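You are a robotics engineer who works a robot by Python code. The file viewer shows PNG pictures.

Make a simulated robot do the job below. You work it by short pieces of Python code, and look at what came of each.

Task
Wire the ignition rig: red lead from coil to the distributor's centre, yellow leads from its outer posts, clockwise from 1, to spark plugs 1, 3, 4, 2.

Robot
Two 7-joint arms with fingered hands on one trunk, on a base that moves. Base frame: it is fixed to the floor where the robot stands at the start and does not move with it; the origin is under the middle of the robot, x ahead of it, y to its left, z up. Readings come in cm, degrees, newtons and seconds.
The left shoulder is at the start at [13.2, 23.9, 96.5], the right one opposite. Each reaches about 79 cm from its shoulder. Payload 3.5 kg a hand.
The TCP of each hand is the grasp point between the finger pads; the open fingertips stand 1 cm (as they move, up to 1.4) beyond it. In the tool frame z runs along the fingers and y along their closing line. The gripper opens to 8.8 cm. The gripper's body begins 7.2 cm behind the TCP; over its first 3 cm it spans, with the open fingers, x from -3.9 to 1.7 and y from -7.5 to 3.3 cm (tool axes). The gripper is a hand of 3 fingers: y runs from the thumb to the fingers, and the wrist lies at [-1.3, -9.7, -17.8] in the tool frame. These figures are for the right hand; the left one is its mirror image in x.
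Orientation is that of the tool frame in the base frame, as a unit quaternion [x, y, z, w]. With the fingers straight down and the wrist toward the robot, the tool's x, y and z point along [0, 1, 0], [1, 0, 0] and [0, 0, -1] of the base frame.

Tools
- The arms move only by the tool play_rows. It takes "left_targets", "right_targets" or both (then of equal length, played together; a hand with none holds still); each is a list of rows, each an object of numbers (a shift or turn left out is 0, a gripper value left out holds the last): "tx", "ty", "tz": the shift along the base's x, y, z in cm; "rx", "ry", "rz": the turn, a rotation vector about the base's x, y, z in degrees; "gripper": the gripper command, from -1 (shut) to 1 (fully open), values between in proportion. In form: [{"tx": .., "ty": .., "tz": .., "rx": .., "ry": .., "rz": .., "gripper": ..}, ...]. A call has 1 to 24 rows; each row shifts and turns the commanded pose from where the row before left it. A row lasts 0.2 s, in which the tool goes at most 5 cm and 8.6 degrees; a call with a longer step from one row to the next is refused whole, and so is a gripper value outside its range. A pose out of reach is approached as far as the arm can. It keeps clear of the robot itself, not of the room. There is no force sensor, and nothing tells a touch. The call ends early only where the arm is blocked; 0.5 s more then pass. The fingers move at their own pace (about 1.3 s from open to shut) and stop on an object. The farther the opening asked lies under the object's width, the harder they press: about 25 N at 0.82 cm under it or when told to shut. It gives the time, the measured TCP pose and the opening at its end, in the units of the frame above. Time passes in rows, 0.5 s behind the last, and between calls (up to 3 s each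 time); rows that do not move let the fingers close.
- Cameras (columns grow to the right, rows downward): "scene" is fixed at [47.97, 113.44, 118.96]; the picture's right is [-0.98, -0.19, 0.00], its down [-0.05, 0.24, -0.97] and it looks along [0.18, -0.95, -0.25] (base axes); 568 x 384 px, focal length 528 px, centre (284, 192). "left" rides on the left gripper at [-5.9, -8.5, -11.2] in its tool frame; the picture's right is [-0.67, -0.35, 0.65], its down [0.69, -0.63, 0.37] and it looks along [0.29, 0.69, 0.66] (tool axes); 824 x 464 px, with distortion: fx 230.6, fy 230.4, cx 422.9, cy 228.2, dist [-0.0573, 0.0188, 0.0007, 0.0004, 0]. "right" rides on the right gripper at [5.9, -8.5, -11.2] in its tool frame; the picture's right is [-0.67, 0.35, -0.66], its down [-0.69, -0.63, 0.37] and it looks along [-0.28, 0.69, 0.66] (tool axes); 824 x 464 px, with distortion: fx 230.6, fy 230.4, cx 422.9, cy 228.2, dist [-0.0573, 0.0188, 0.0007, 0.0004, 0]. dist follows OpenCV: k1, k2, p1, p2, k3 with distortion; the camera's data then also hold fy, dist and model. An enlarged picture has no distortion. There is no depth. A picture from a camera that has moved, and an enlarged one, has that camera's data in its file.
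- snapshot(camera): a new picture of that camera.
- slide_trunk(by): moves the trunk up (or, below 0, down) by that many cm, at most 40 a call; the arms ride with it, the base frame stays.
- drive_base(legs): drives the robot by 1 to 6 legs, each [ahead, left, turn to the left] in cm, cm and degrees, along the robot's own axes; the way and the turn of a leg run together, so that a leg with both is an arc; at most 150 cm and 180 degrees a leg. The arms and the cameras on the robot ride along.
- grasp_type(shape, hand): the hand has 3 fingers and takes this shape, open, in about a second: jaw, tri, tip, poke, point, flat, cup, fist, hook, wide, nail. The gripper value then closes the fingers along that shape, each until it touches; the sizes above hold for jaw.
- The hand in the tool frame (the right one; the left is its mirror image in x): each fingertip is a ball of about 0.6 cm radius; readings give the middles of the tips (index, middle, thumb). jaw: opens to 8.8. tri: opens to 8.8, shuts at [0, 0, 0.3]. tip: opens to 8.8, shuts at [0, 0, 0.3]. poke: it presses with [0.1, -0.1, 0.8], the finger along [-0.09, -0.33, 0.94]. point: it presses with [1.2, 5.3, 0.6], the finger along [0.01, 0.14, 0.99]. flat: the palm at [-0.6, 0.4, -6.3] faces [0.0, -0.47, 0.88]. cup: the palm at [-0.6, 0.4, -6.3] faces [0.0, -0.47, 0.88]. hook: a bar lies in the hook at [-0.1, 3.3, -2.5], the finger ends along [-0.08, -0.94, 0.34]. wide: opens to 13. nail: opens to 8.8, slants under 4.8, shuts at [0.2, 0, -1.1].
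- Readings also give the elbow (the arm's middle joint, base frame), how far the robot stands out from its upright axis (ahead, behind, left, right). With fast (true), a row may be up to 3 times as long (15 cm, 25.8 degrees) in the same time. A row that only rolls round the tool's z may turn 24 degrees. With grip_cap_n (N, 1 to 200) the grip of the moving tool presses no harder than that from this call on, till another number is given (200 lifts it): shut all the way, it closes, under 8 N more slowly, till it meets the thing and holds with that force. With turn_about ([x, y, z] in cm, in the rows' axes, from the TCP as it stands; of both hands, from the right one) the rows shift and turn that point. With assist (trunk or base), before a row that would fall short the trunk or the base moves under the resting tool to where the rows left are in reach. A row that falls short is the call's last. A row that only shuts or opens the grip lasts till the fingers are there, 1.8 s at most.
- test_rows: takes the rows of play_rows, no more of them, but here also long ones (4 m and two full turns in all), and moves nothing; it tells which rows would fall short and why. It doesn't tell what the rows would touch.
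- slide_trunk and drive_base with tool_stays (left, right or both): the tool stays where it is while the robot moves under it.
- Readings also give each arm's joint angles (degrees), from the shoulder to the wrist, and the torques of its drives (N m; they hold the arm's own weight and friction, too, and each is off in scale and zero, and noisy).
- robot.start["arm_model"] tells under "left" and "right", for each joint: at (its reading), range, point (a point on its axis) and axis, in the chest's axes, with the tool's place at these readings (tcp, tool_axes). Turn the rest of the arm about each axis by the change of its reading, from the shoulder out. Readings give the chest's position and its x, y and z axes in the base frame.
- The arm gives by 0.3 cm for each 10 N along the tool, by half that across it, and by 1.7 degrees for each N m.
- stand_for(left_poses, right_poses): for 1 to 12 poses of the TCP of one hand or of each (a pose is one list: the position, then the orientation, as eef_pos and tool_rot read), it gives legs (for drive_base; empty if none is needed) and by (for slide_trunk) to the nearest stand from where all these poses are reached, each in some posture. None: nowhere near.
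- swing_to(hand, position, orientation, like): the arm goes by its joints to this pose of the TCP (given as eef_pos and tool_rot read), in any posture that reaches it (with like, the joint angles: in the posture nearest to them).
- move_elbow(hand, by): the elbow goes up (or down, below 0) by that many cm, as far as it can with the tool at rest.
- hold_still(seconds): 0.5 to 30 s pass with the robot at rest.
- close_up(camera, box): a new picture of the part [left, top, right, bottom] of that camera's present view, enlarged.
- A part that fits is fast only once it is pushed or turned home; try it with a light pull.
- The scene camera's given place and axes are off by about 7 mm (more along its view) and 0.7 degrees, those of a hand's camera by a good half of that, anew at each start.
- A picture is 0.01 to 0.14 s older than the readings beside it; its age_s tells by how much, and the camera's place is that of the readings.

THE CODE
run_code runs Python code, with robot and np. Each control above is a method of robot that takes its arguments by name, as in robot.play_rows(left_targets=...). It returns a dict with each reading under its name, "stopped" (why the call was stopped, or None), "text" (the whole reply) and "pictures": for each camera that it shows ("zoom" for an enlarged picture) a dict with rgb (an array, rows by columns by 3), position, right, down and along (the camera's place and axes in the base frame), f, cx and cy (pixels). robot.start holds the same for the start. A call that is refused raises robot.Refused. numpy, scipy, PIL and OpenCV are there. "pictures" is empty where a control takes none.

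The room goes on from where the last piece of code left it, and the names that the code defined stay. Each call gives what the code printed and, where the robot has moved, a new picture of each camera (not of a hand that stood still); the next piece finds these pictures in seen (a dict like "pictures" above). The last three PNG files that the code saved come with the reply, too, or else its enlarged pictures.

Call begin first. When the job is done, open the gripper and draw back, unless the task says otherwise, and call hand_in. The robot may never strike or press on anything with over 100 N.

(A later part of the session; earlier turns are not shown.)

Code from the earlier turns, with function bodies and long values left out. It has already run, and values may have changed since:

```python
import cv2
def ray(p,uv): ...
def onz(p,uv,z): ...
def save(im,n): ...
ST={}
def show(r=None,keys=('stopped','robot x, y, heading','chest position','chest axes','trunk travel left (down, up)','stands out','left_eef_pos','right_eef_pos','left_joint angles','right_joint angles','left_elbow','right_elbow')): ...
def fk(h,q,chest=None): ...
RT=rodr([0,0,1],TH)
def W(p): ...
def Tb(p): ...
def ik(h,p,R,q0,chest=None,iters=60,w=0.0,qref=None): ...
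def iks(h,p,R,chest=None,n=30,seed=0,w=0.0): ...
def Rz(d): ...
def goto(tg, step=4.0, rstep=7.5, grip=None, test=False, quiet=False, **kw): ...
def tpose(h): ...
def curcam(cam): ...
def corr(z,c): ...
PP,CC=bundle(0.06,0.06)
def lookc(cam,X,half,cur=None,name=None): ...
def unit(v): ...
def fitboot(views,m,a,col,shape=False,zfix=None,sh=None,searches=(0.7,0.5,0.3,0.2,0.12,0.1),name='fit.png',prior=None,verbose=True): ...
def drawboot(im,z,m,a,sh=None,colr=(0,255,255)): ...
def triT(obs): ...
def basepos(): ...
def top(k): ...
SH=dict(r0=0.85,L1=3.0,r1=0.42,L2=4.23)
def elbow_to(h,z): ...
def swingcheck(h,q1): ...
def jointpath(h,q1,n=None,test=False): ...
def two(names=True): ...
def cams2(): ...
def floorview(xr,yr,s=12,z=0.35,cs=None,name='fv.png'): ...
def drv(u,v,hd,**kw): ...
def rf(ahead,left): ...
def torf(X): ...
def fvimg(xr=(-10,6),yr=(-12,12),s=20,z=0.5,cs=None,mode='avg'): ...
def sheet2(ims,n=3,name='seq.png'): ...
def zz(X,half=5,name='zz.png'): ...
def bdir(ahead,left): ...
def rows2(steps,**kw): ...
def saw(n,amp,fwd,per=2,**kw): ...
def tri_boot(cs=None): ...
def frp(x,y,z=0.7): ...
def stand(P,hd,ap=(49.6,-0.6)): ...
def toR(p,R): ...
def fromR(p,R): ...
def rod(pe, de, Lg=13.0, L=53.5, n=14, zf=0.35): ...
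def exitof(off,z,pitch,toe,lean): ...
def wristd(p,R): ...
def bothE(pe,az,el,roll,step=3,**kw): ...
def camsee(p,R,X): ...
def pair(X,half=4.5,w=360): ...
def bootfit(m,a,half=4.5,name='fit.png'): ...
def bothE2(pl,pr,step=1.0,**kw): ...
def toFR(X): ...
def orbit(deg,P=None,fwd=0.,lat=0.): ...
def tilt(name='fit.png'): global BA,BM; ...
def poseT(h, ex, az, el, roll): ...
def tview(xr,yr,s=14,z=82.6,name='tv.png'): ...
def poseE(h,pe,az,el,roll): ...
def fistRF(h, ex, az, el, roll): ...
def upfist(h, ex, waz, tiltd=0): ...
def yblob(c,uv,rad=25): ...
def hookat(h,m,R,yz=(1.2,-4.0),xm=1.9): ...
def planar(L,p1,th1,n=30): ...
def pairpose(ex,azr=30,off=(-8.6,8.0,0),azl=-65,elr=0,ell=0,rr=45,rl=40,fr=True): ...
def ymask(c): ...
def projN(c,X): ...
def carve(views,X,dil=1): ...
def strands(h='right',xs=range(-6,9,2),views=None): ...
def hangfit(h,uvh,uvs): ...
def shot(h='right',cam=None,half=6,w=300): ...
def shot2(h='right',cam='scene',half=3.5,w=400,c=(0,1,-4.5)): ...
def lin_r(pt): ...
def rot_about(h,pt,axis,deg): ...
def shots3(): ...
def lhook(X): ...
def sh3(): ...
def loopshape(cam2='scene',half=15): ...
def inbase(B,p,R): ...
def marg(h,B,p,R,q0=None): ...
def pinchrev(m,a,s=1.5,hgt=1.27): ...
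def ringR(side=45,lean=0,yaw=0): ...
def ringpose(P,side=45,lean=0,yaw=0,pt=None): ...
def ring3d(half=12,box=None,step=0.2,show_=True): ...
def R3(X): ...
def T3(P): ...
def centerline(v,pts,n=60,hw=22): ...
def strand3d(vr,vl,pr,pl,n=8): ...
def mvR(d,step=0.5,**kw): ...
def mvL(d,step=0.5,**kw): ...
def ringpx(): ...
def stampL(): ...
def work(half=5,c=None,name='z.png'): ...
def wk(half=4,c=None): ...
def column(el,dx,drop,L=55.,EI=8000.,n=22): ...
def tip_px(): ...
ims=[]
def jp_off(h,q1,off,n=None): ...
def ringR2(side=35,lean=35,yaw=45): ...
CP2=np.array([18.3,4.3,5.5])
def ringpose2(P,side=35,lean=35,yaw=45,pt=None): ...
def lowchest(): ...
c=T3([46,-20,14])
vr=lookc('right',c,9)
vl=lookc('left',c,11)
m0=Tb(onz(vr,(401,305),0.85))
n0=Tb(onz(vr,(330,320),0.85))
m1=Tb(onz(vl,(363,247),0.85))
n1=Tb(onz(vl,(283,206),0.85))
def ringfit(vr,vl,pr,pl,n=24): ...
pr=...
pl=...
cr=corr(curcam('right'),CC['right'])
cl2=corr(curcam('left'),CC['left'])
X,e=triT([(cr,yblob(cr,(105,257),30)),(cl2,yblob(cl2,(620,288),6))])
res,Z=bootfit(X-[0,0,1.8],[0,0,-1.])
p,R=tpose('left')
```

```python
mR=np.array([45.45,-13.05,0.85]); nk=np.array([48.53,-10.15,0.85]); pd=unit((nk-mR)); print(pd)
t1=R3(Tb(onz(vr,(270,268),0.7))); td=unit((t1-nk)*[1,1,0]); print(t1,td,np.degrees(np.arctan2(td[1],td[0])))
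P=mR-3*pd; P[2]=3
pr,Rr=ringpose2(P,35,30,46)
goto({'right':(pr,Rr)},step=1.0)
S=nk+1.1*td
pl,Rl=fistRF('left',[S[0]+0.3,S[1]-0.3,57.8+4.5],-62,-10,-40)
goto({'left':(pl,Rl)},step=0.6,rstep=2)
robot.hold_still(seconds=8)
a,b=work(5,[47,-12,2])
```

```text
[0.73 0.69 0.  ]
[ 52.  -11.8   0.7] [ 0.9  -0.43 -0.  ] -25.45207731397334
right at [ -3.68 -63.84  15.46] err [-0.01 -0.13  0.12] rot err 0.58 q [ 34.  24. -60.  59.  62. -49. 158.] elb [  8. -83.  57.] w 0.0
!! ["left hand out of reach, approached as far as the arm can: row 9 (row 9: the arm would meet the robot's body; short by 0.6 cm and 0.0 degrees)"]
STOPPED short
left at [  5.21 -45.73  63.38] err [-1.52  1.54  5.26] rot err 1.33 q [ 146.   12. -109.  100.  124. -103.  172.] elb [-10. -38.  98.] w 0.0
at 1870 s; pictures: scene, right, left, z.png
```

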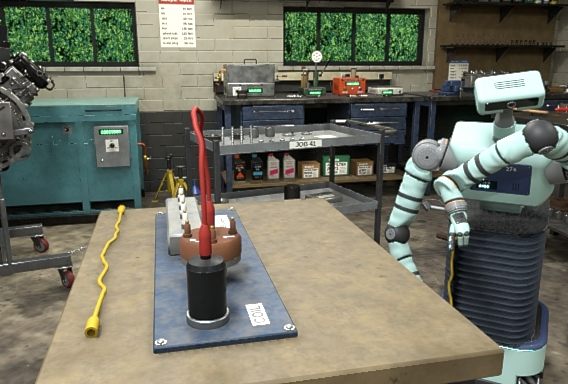

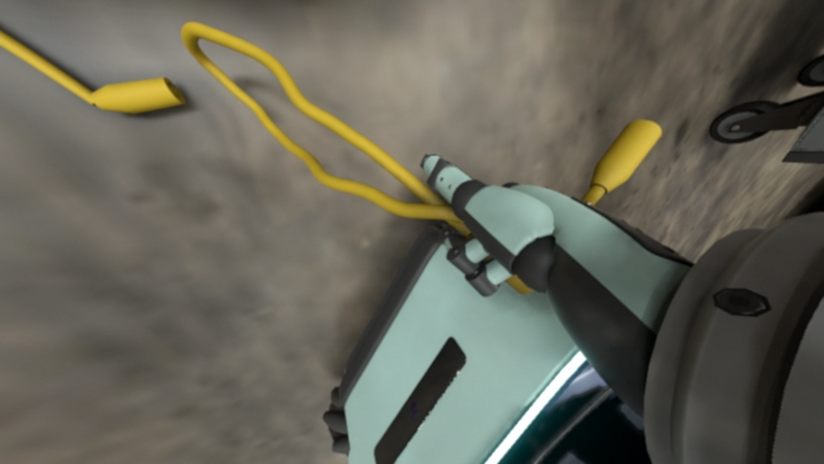

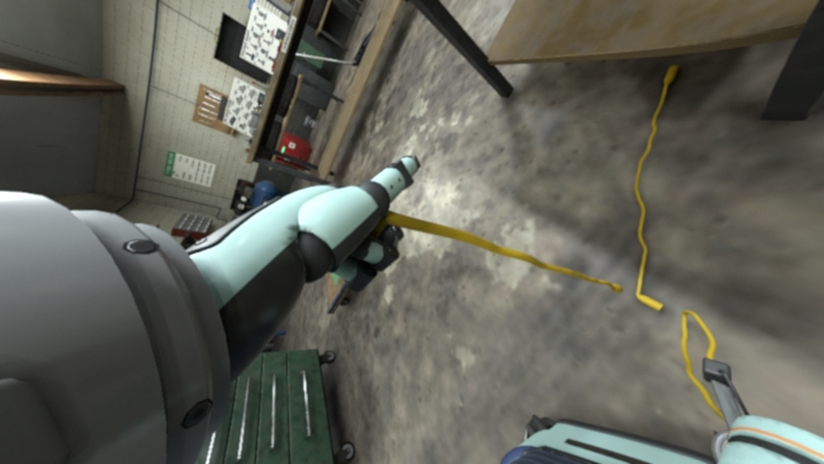

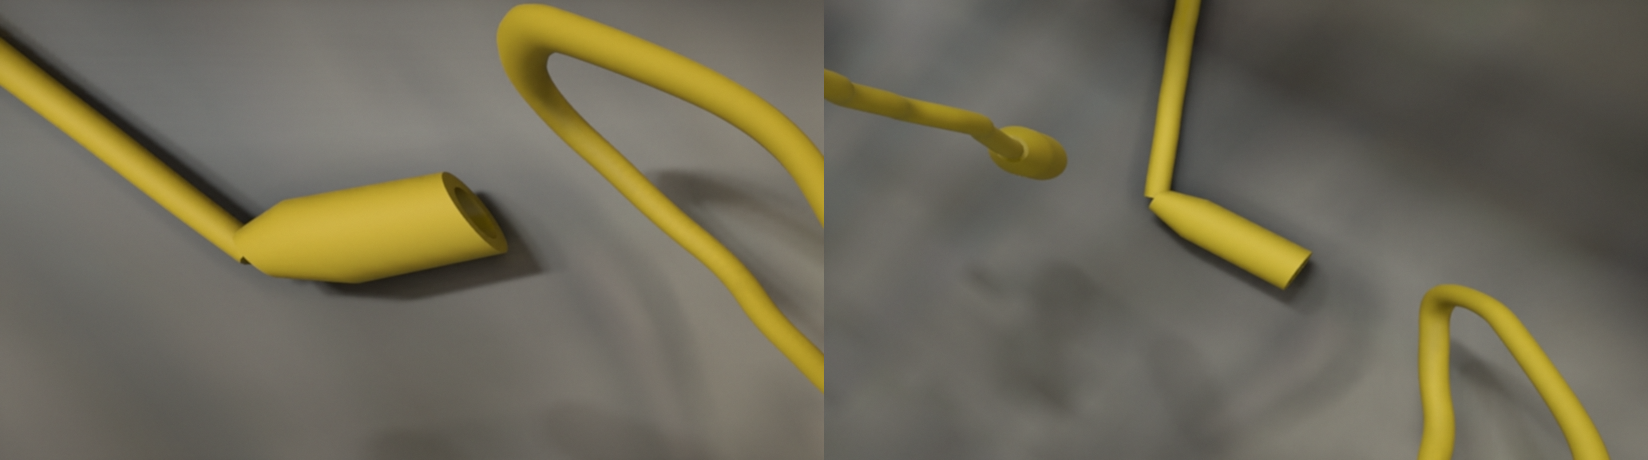

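```python
pr,Rr=ringpose2([49,-20,12],35,30,48)
goto({'right':(pr,Rr)},step=1.0)
def uniq(sol):
    o=[]
    for m,q,pts in sol:
        if not any(np.abs(q-s[1]).max()<15 for s in o): o.append((m,q,pts))
    return [(round(m),q.round().astype(int).tolist(),R3(Tb(pts[3])).round().tolist()) for m,q,pts in o[:3]]
for yaw,M in [(80,(43,-8)),(95,(41,-7)),(110,(39,-6))]:
  for lean in [25,32]:
    p,R=ringpose2([M[0],M[1],0.3],35,lean,yaw)
    wr=R3(p+R@np.array([-1.3,-9.7,-17.8]))
    print(yaw,lean,'wrist',wr.round(1),np.linalg.norm(wr-[17.6,-24.3,86.4]).round(1),'tail',R3(p+R@np.array([-19,0.4,-4.7])).round(),uniq(iks('right',W(p),RT@R,None,n=14,w=0.3)))
  for az in [-120,-150]:
    p,R=fistRF('left',[M[0]+0.5,M[1]+4.5,58],az,-10,-40); print('  left',az,uniq(iks('left',W(p),RT@R,None,n=14,w=0.3)))
```

```text
right at [  3.97 -62.91  24.28] err [-0.1  -0.02 -0.06] rot err 0.41 q [ 35.  42. -56.  84.  71. -64. 166.] elb [ 15. -87.  62.] w 0.0
80 25 wrist [ 35.3 -14.7  32.2] 57.8 tail [ 13. -19.  23.] [(31, [55, 13, -102, 33, -109, 45, -72], [29.0, -24.0, 59.0]), (10, [38, -13, 33, 33, -12, -64, 98], [22.0, -17.0, 57.0]), (5, [46, -18, 69, 33, 111, 56, -124], [24.0, -15.0, 58.0])]
80 32 wrist [ 34.7 -18.5  31. ] 58.2 tail [ 13. -21.  21.] [(26, [51, 14, -94, 28, -101, 39, -89], [28.0, -25.0, 58.0]), (13, [41, -10, 49, 28, -13, -57, 81], [23.0, -19.0, 57.0]), (11, [45, -12, 66, 28, -26, -55, 75], [24.0, -18.0, 58.0])]
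  left -120 [(18, [30, -2, -38, 126, 16, -114, 42], [18.0, 19.0, 57.0]), (6, [83, 34, -81, 128, 158, 118, -145], [44.0, 30.0, 71.0])]
  left -150 [(18, [60, 32, -54, 126, 51, -97, 49], [35.0, 33.0, 64.0])]
95 25 wrist [ 35.3 -15.5  32.2] 57.7 tail [ 15. -25.  23.] [(33, [56, 14, -105, 35, -113, 47, -81], [30.0, -25.0, 59.0]), (10, [39, -13, 38, 34, -22, -63, 84], [22.0, -17.0, 57.0]), (7, [42, -16, 53, 34, 115, 59, -132], [22.0, -16.0, 58.0])]
95 32 wrist [ 35.7 -19.3  31. ] 58.5 tail [ 15. -28.  21.] [(23, [52, 13, -96, 25, -103, 43, -102], [28.0, -25.0, 58.0]), (17, [41, -6, 38, 25, -11, -58, 75], [24.0, -20.0, 57.0]), (14, [44, -9, 54, 25, -24, -56, 70], [24.0, -19.0, 57.0])]
  left -120 [(14, [25, -3, -39, 130, 13, -113, 38], [15.0, 19.0, 57.0]), (8, [85, 35, -85, 132, 156, 121, -142], [44.0, 30.0, 72.0])]
  left -150 [(14, [55, 32, -53, 130, 49, -100, 48], [33.0, 33.0, 62.0])]
110 25 wrist [ 35.7 -15.7  32.2] 57.8 tail [ 19. -30.  23.] [(32, [57, 13, -108, 34, -117, 49, -91], [30.0, -24.0, 59.0]), (32, [41, 10, -50, 34, 44, -66, 105], [24.0, -25.0, 57.0]), (11, [39, -12, 35, 33, -26, -62, 75], [22.0, -17.0, 57.0])]
110 32 wrist [ 37.  -19.3  31. ] 58.9 tail [ 20. -33.  21.] [(11, [51, -4, 78, 13, -58, -49, 63], [27.0, -21.0, 58.0]), (10, [49, -3, 61, 12, -42, -51, 65], [27.0, -21.0, 58.0]), (10, [49, 7, -58, 12, 66, -51, 81], [28.0, -22.0, 58.0])]
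  left -120 [(10, [19, -3, -41, 134, 10, -111, 35], [12.0, 20.0, 57.0]), (8, [87, 36, -90, 136, 153, 124, -139], [44.0, 30.0, 73.0])]
  left -150 [(10, [49, 30, -51, 134, 47, -104, 46], [30.0, 34.0, 61.0])]
at 1872 s; pictures: scene, right
```

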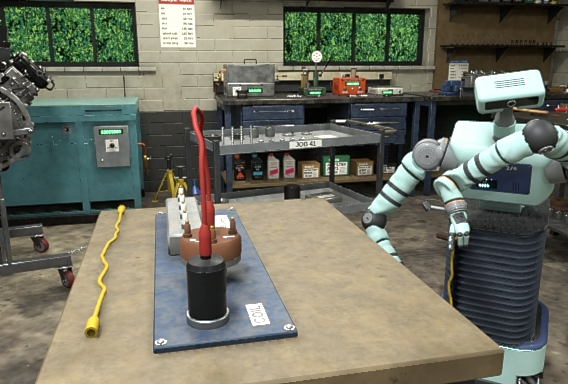

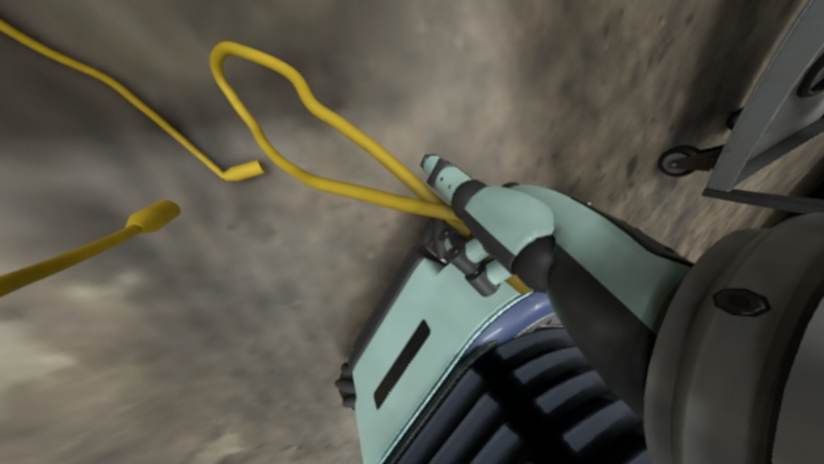

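```python
pl,Rl=fistRF('left',[52,2,74],-75,-10,-40)
goto({'left':(pl,Rl)},step=1.5,rstep=3)
EXL=np.array([-2.33,0.44,-4.67])
p,R=fistRF('left',[50,2,72],-145,-10,-40)
print(uniq(iks('left',W(p),RT@R,None,n=20,w=0.3)))
q1,e,pts=ik('left',W(p),RT@R,[85,40,-70,120,70,-100,55]); print(q1.round(),e)
q0=np.array(ST['left_joint angles'])
for t in np.linspace(0,1,9):
    pp,RR,pts,_=fk('left',q0+(q1-q0)*t); print(R3(Tb(pp+RR@EXL)).round(),(Rz(-basepos()[2])@RT.T@RR[:,2]).round(2),R3(Tb(pts[3])).round())
```

```text
left at [ -1.75 -36.43  69.9 ] err [-0.09  0.16  0.08] rot err 0.20 q [ 147.   41. -107.  126.  111. -103.  158.] elb [-20. -28. 103.] w 0.0
[(12, [99, 60, -64, 132, 79, -84, 64], [44.0, 39.0, 84.0]), (12, [134, 63, -105, 132, -142, 56, -136], [44.0, 37.0, 98.0])]
[ 89.  55. -53. 132.  81. -94.  62.] 3.1404876162299244e-06
[52.  2. 74.] [-0.06  0.16 -0.98] [ 46.  25. 103.]
[50.  0. 73.] [-0.13  0.17 -0.98] [ 47.  26. 100.]
[49. -1. 72.] [-0.17  0.17 -0.97] [48. 28. 97.]
[48. -2. 72.] [-0.18  0.17 -0.97] [48. 30. 93.]
[48. -2. 72.] [-0.16  0.16 -0.97] [48. 31. 90.]
[48. -2. 72.] [-0.12  0.14 -0.98] [47. 33. 87.]
[48. -1. 72.] [-0.05  0.13 -0.99] [47. 35. 85.]
[49.  0. 72.] [ 0.03  0.12 -0.99] [45. 37. 82.]
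[50.  2. 72.] [ 0.13  0.12 -0.98] [44. 39. 80.]
at 1875 s; pictures: scene, left
```

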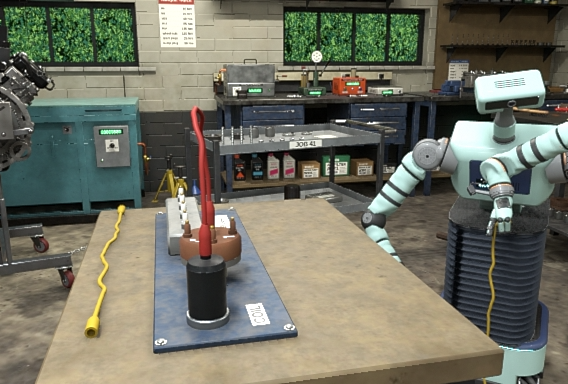

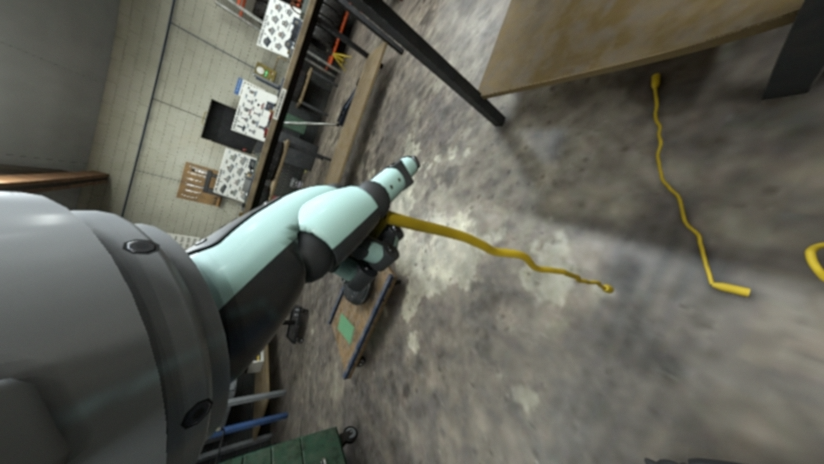

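```python
jointpath('left',q1,n=30)
if ST['left_elbow'][2]>86: elbow_to('left',80)
pr,Rr=ringpose2([45,-14,12],35,25,108)
goto({'right':(pr,Rr)},step=1.5,rstep=4)
r=drv(-33,-56,20); r=drv(-30.8,-36.0,-10)
show()
```

```text
end [ -0.17 -35.81  67.82] dist other [53, 50, 49, 49, 49, 50, 51]
left [115.8, 63.6, -83.7, 132.5, 74.7, -70.7, 68.0] [-31.62 -19.3   91.1 ]
elbow None [-32.21 -20.04  80.38] [90.4, 55.8, -54.9, 131.6, 80.9, -93.0, 62.3]
right at [ 10.04 -67.71  24.86] err [ 0.22  0.05 -0.07] rot err 0.40 q [ 48.  45. -68.  80.  73. -82. 126.] elb [ 19. -82.  64.] w 0.0
base [-32.9 -55.7  19.6] None
base [-31.2 -36.5  -9.2] None
stopped None
robot x, y, heading [-14.08, -45.93, 14.3]
chest position [-1.76, -42.25, 88.7]
chest axes [[0.8328, 0.2123, -0.5113], [-0.2466, 0.9691, 0.0008], [0.4957, 0.1254, 0.8594]]
trunk travel left (down, up) [-0.2, 45.2]
stands out [54.6, 26.1, 45.6, 47.2]
left_eef_pos [35.42, -28.35, 67.56]
right_eef_pos [24.95, -60.13, 24.87]
left_joint angles [90.5, 55.8, -55.1, 131.8, 80.7, -93.0, 62.4]
right_joint angles [47.7, 45.0, -68.6, 80.2, 73.0, -82.3, 126.2]
left_elbow [18.35, 3.11, 80.84]
right_elbow [23.51, -77.16, 63.85]
at 1895 s; pictures: scene, right, left
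```

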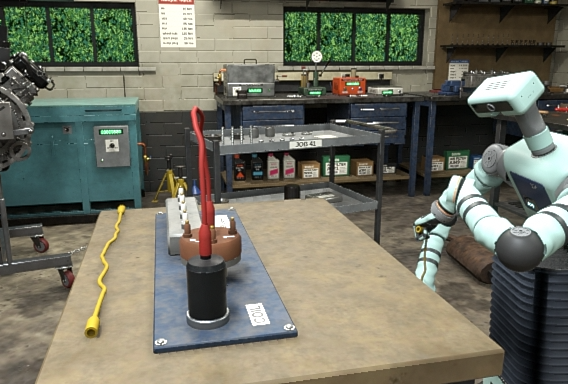

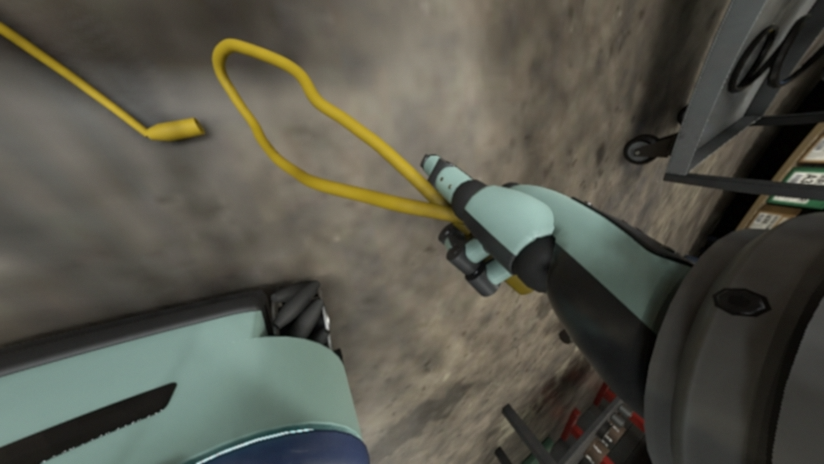

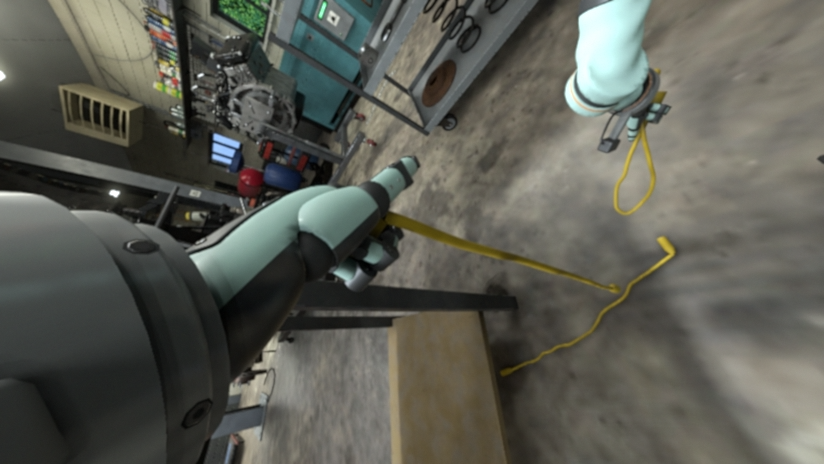

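```python
cr=corr(curcam('right'),CC['right'])
mR=R3(np.array([9,-52.2,0.85])); z=lookc('right',T3(mR),5)
m_,a_=fitboot([z],T3(mR),np.array([0.1,-1,0]),'y',zfix=0.85,searches=(1.0,0.7,0.5,0.3,0.2,0.12,0.1))
mR=R3(m_); aR=Rz(-basepos()[2])@a_; nk=mR-4.23*aR; pd=-aR; print(mR,nk,pd)
td=Rz(-basepos()[2])@np.array([np.cos(np.radians(24.5)),np.sin(np.radians(24.5)),0]); S=nk+1.1*td; print(S)
yawR=np.degrees(np.arctan2(pd[1],pd[0])); print(yawR)
P=mR-3*pd; P[2]=3
pr,Rr=ringpose2(P,35,27,yawR)
goto({'right':(pr,Rr)},step=1.0)
pl,Rl=fistRF('left',[S[0],S[1],57.8+4.5],-145,-10,-40)
goto({'left':(pl,Rl)},step=0.6,rstep=2)
robot.hold_still(seconds=8)
a,b=work(5,[nk[0],nk[1]-1,2])
```

```text
mouth [  8.88 -52.15   0.85] axis [0.1, -0.995, 0.002] n [80] med 0.008 sd [0.004, 0.007, 0.015, 0.002, 0.006] 
[42.09 -9.03  0.85] [41.   -4.94  0.84] [-0.26  0.97 -0.  ]
[41.92 -4.33  0.84]
104.92946889028718
right at [ -3.55 -63.08  15.84] err [-0.08 -0.05  0.14] rot err 0.33 q [ 46.  28. -68.  48.  68. -65. 110.] elb [ -9. -72.  59.] w 0.0
left at [ 11.87 -45.67  58.19] err [-0.14  0.02  0.07] rot err 0.32 q [  82.   36.  -71.  132.   60. -104.   80.] elb [ 17. -12.  72.] w 0.0
at 1915 s; pictures: scene, right, left, fit.png, z.png
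```

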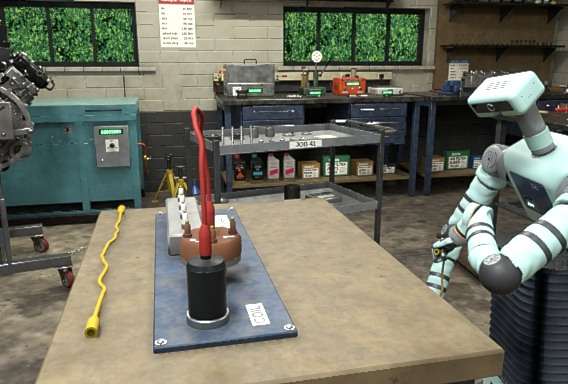

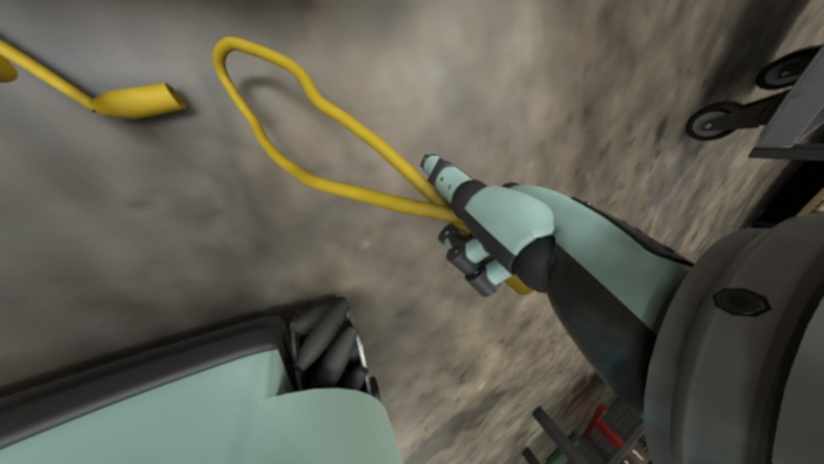

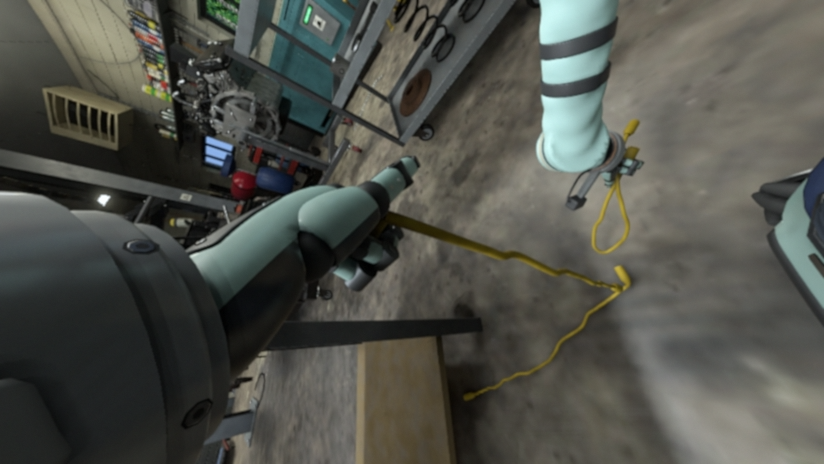

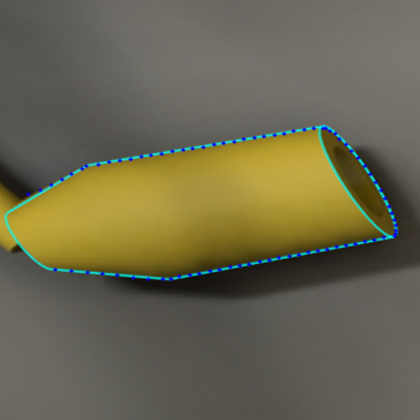

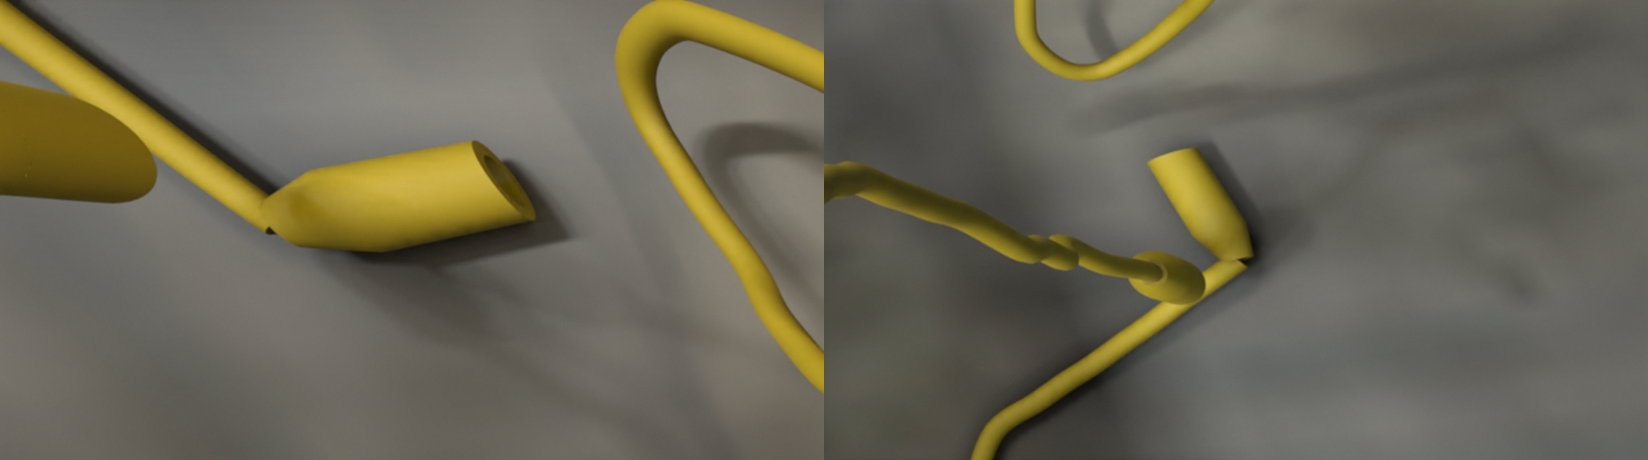

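```python
mvR(1.5*pd+[0,0,-0.5]); mvL([0,0,-2.2],step=0.25)
robot.hold_still(seconds=8)
def stampfit(guess,name='fit.png'):
    Z=[lookc('right',T3(guess+np.array([0,0,1.0])),4),lookc('left',T3(guess),4)]
    return Z
Z=stampfit(np.array([S[0],S[1],2.3]))
ims2=[]
for z in Z:
    im=np.ascontiguousarray(z['rgb']).copy()
    drawboot(im,z,T3([S[0],S[1],2.3]),np.array([0,0,-1.]),SH); drawboot(im,z,T3(mR),a_,SH)
    ims2.append(im)
save(np.hstack(ims2),'z.png')
```

```text
at 1927 s; pictures: scene, right, left, z.png
```

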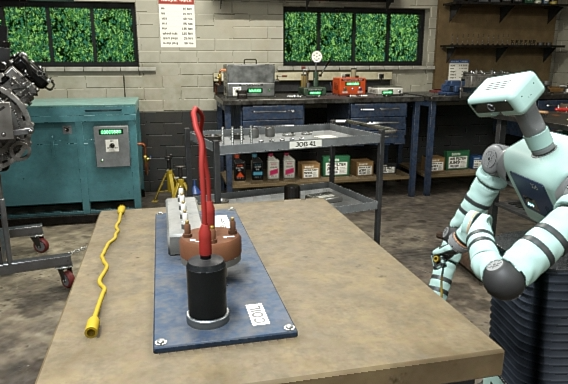

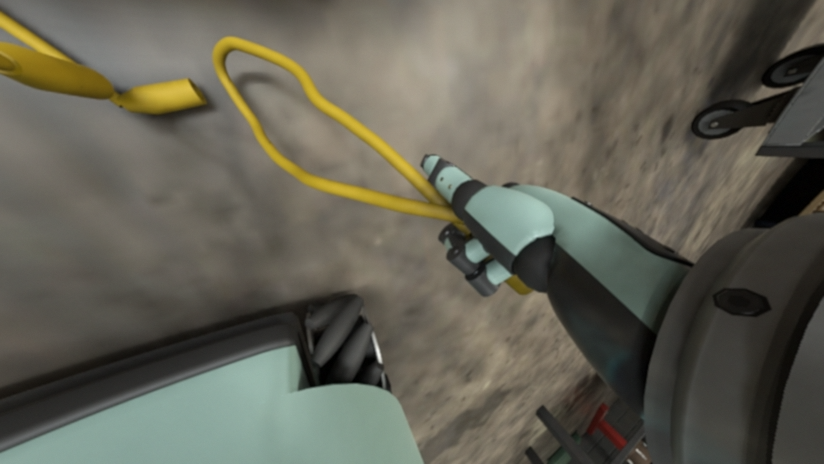

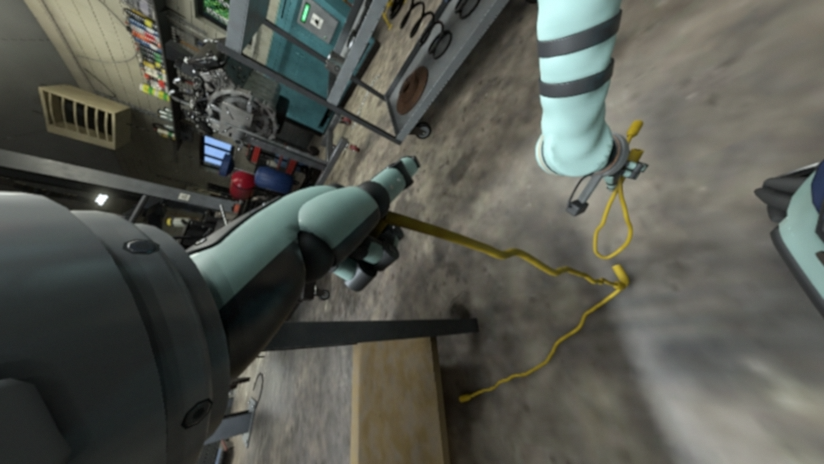

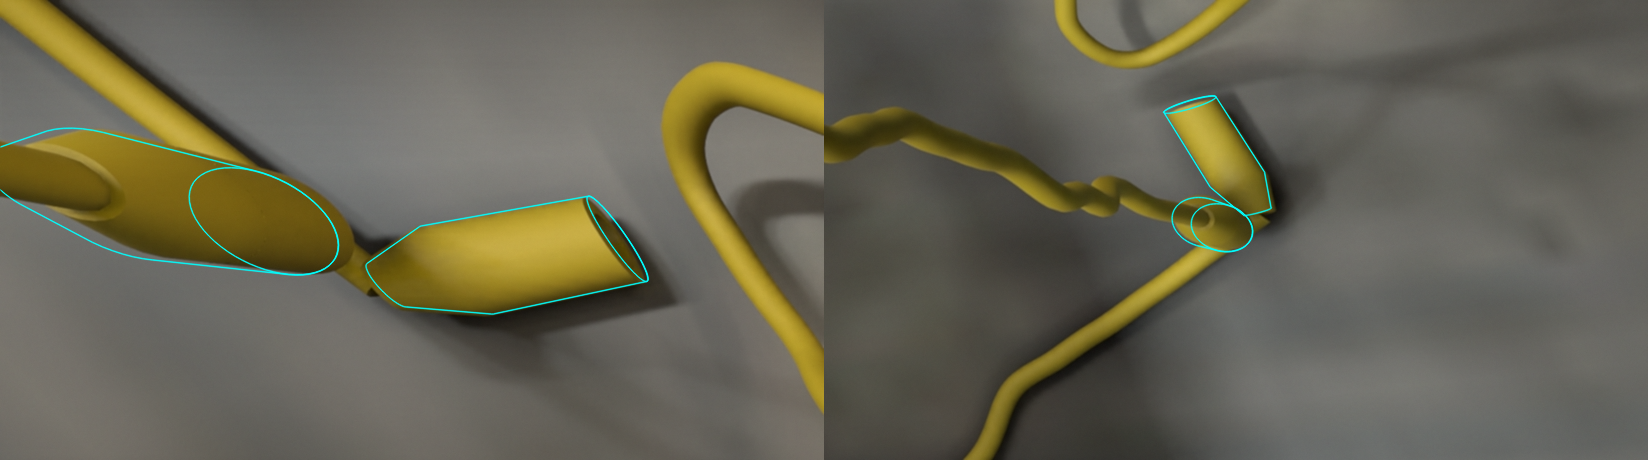

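```python
def wk2(half=4):
    c=T3([nk[0]+0.6,nk[1]-1.6,1.5]); a=lookc('right',c,half); b=lookc('left',c,half)
    ims.append(cv2.resize(np.hstack([a['rgb'][:,20:800],b['rgb'][:,190:630]]),None,fx=0.66,fy=0.66,interpolation=cv2.INTER_AREA)); return a,b
ims=[]
mvL(0.12*pd+0.1*td,step=0.05); robot.hold_still(seconds=4)
for dz in [-0.7,-0.5,-0.4,-0.4]:
    mvL([0,0,dz],step=0.15); robot.hold_still(seconds=1.0); wk2()
sheet2(ims,2)
p,R=tpose('left'); print(R3(p+R@EXL))
```

```text
[41.73 -4.19 58.26]
at 1942 s; pictures: scene, left, seq.png
```

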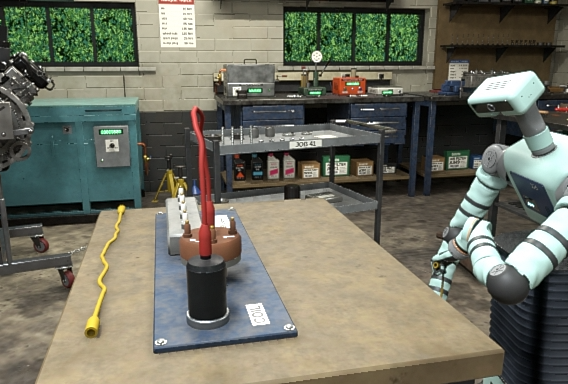

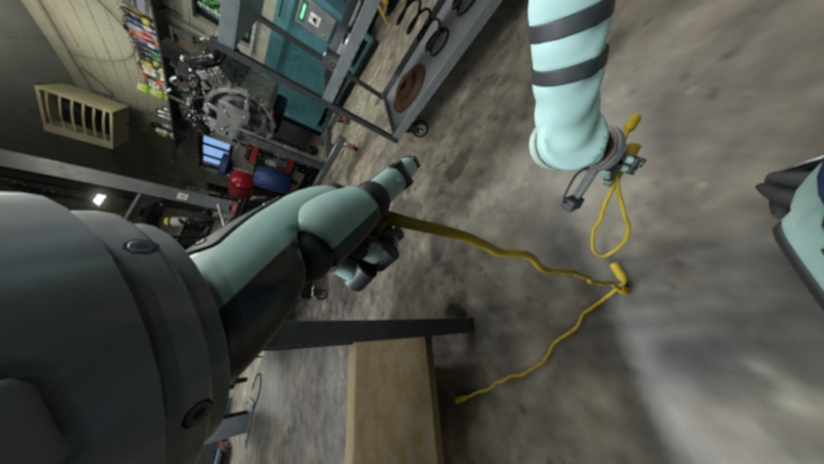

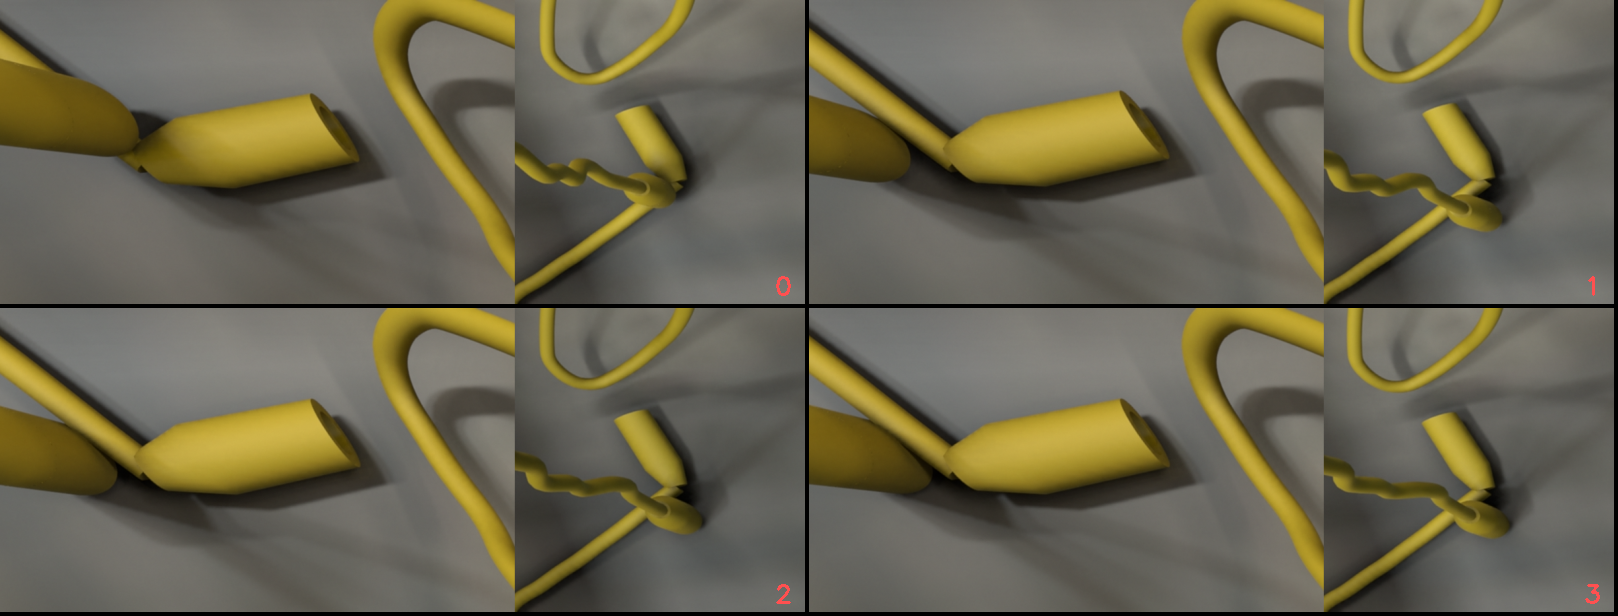

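```python
p,R=tpose('right'); print(R3(p+R@CP2))
ims=[]
def wk3(half=4):
    c=T3([mR[0]+0.3,mR[1]+0.3,1.2]); a=lookc('right',c,half); b=lookc('left',c,half)
    ims.append(cv2.resize(np.hstack([a['rgb'][:,20:800],b['rgb'][:,190:630]]),None,fx=0.66,fy=0.66,interpolation=cv2.INTER_AREA)); return a,b
for dz in [-0.8,-0.6,-0.5,-0.5]:
    mvR([0,0,dz],step=0.3); a,b=wk3(); p,R=tpose('right'); print(R3(p+R@CP2),tip_px() if False else '')
sheet2(ims,2)
```

```text
[ 42.49 -10.45   2.4 ]
[ 42.4  -10.32   1.74] 
[ 42.44 -10.38   0.95] 
[ 42.47 -10.18   0.72] 
[ 42.51 -10.55   0.16]
at 1947 s; pictures: scene, right, seq.png
```

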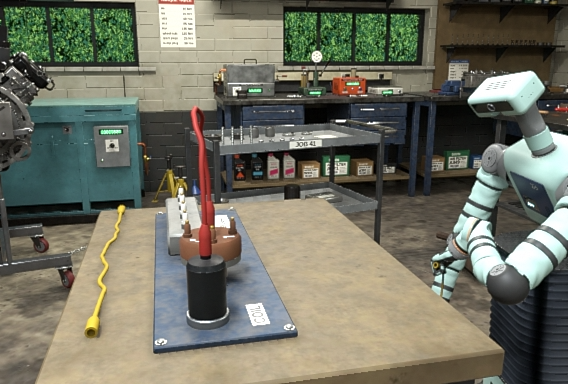

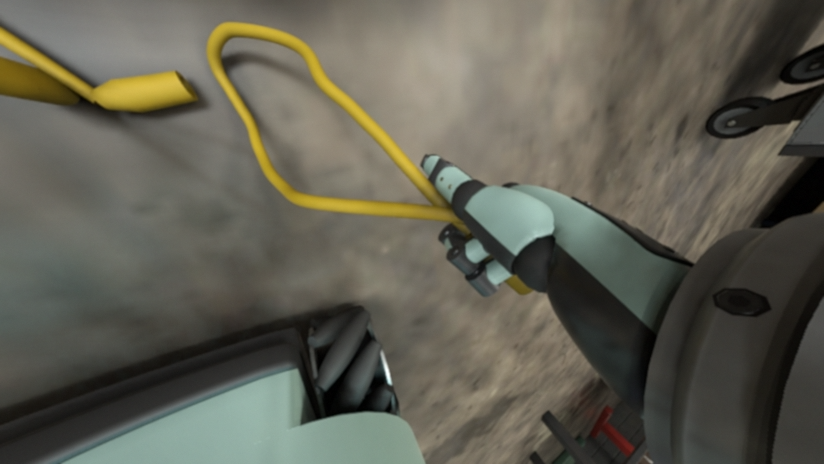

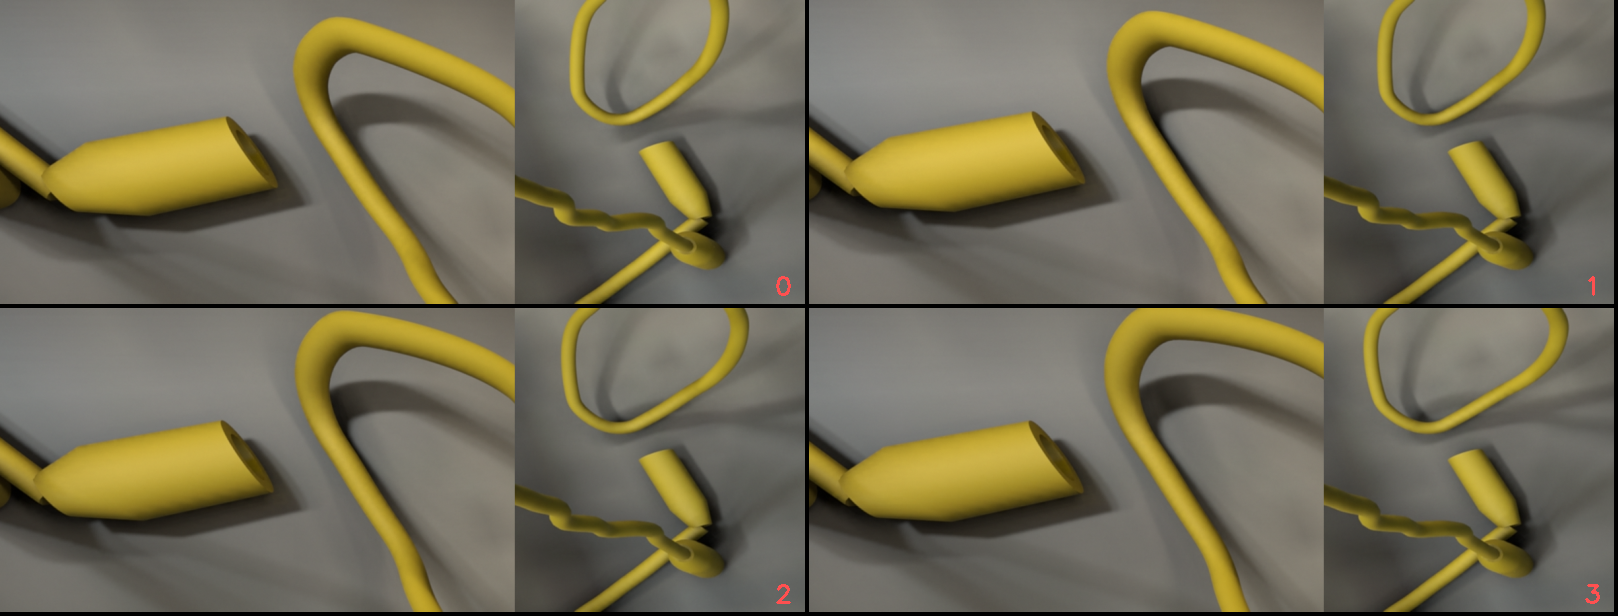

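```python
def ringto(P,side=35,lean=27,yaw=None,step=0.3,**kw):
    pr,Rr=ringpose2(P,side,lean,yawR if yaw is None else yaw); goto({'right':(pr,Rr)},step=step,rstep=3,quiet=True,**kw)
    p,R=tpose('right'); return R3(p+R@CP2)
ims=[]
P0=mR-1.5*pd
print(ringto([P0[0],P0[1],2.0]))
for d in [-0.9,-0.4,0.1,0.6,1.2,1.8]:
    P=mR+d*pd; print(d,ringto([P[0],P[1],1.75])); wk3()
sheet2(ims,2)
```

```text
[ 42.44 -10.4    1.98]
-0.9 [42.3  -9.72  1.69]
-0.4 [42.14 -9.37  1.84]
0.1 [42.09 -8.77  1.86]
0.6 [41.88 -8.67  1.51]
1.2 [41.83 -7.87  1.89]
1.8 [41.72 -7.1   1.76]
at 1956 s; pictures: scene, right, seq.png
```

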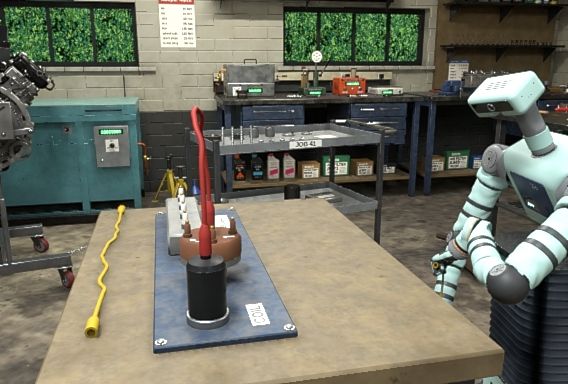

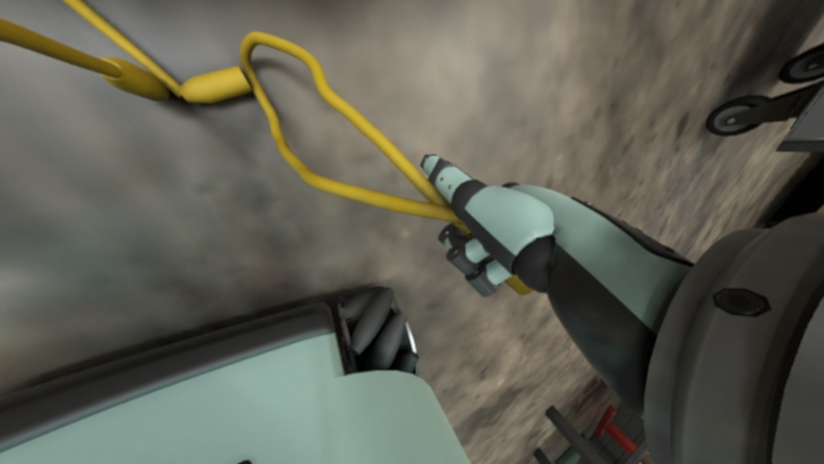

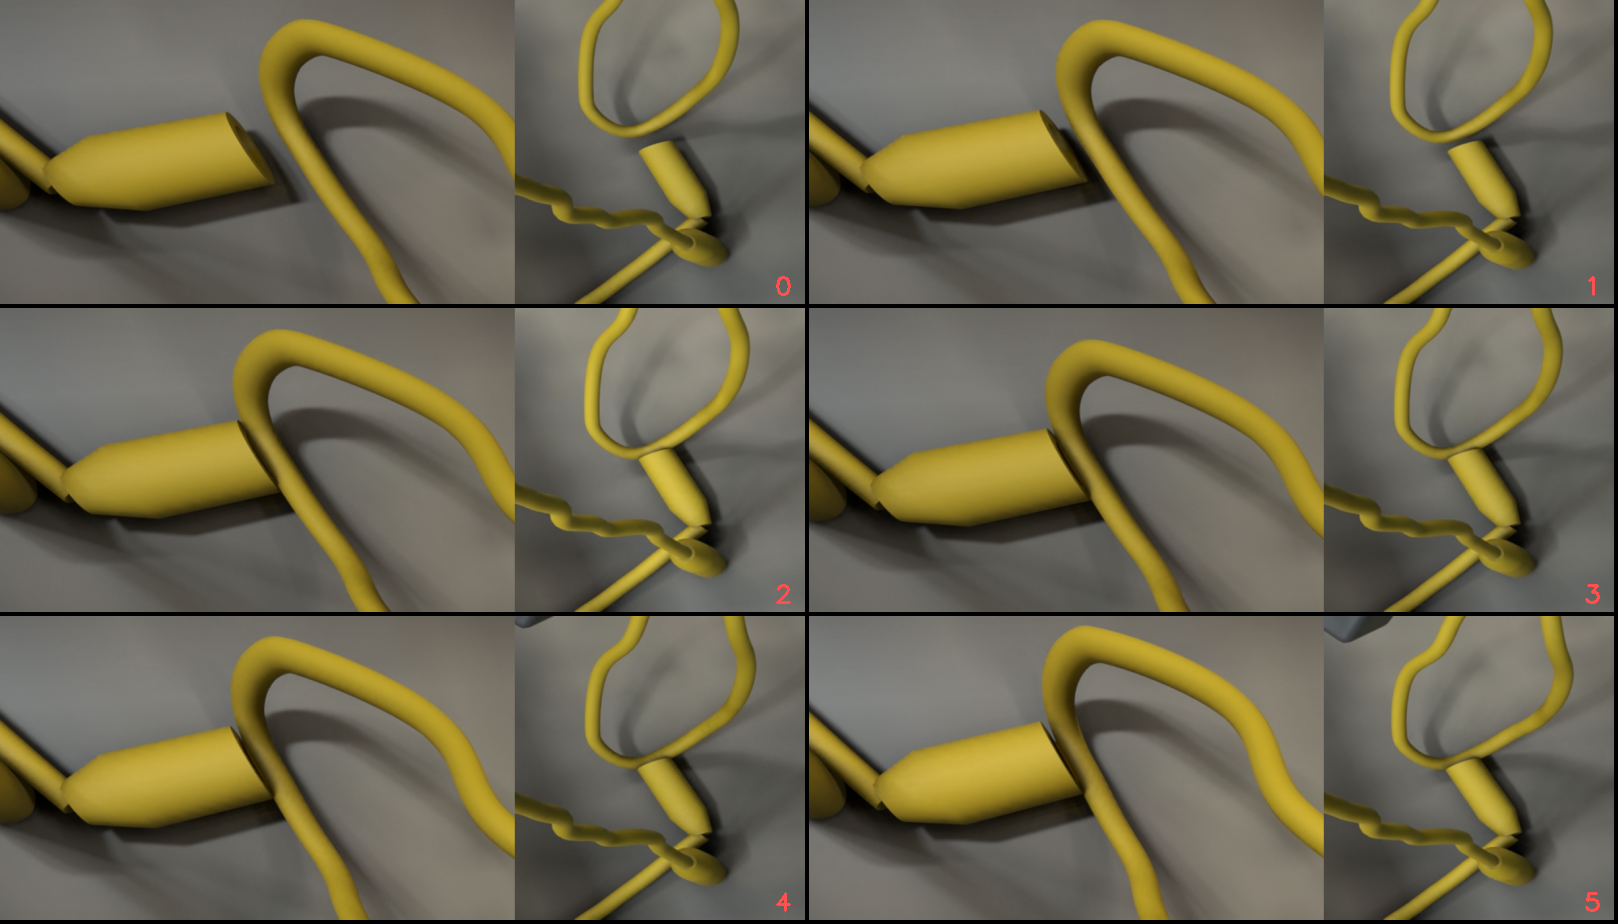

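```python
ims=[]
for d,zz in [(2.6,2.2),(3.4,2.6),(4.2,3.0),(5.0,3.4),(5.5,3.9),(6.0,4.4)]:
    P=mR+d*pd; print(d,ringto([P[0],P[1],zz])); wk3()
sheet2(ims,2)
```

```text
2.6 [41.36 -6.62  2.23]
3.4 [41.18 -5.72  2.53]
4.2 [40.96 -4.98  2.98]
5.0 [40.8  -4.11  3.39]
5.5 [40.75 -3.8   3.91]
6.0 [40.5  -3.17  4.48]
at 1964 s; pictures: scene, right, seq.png
```

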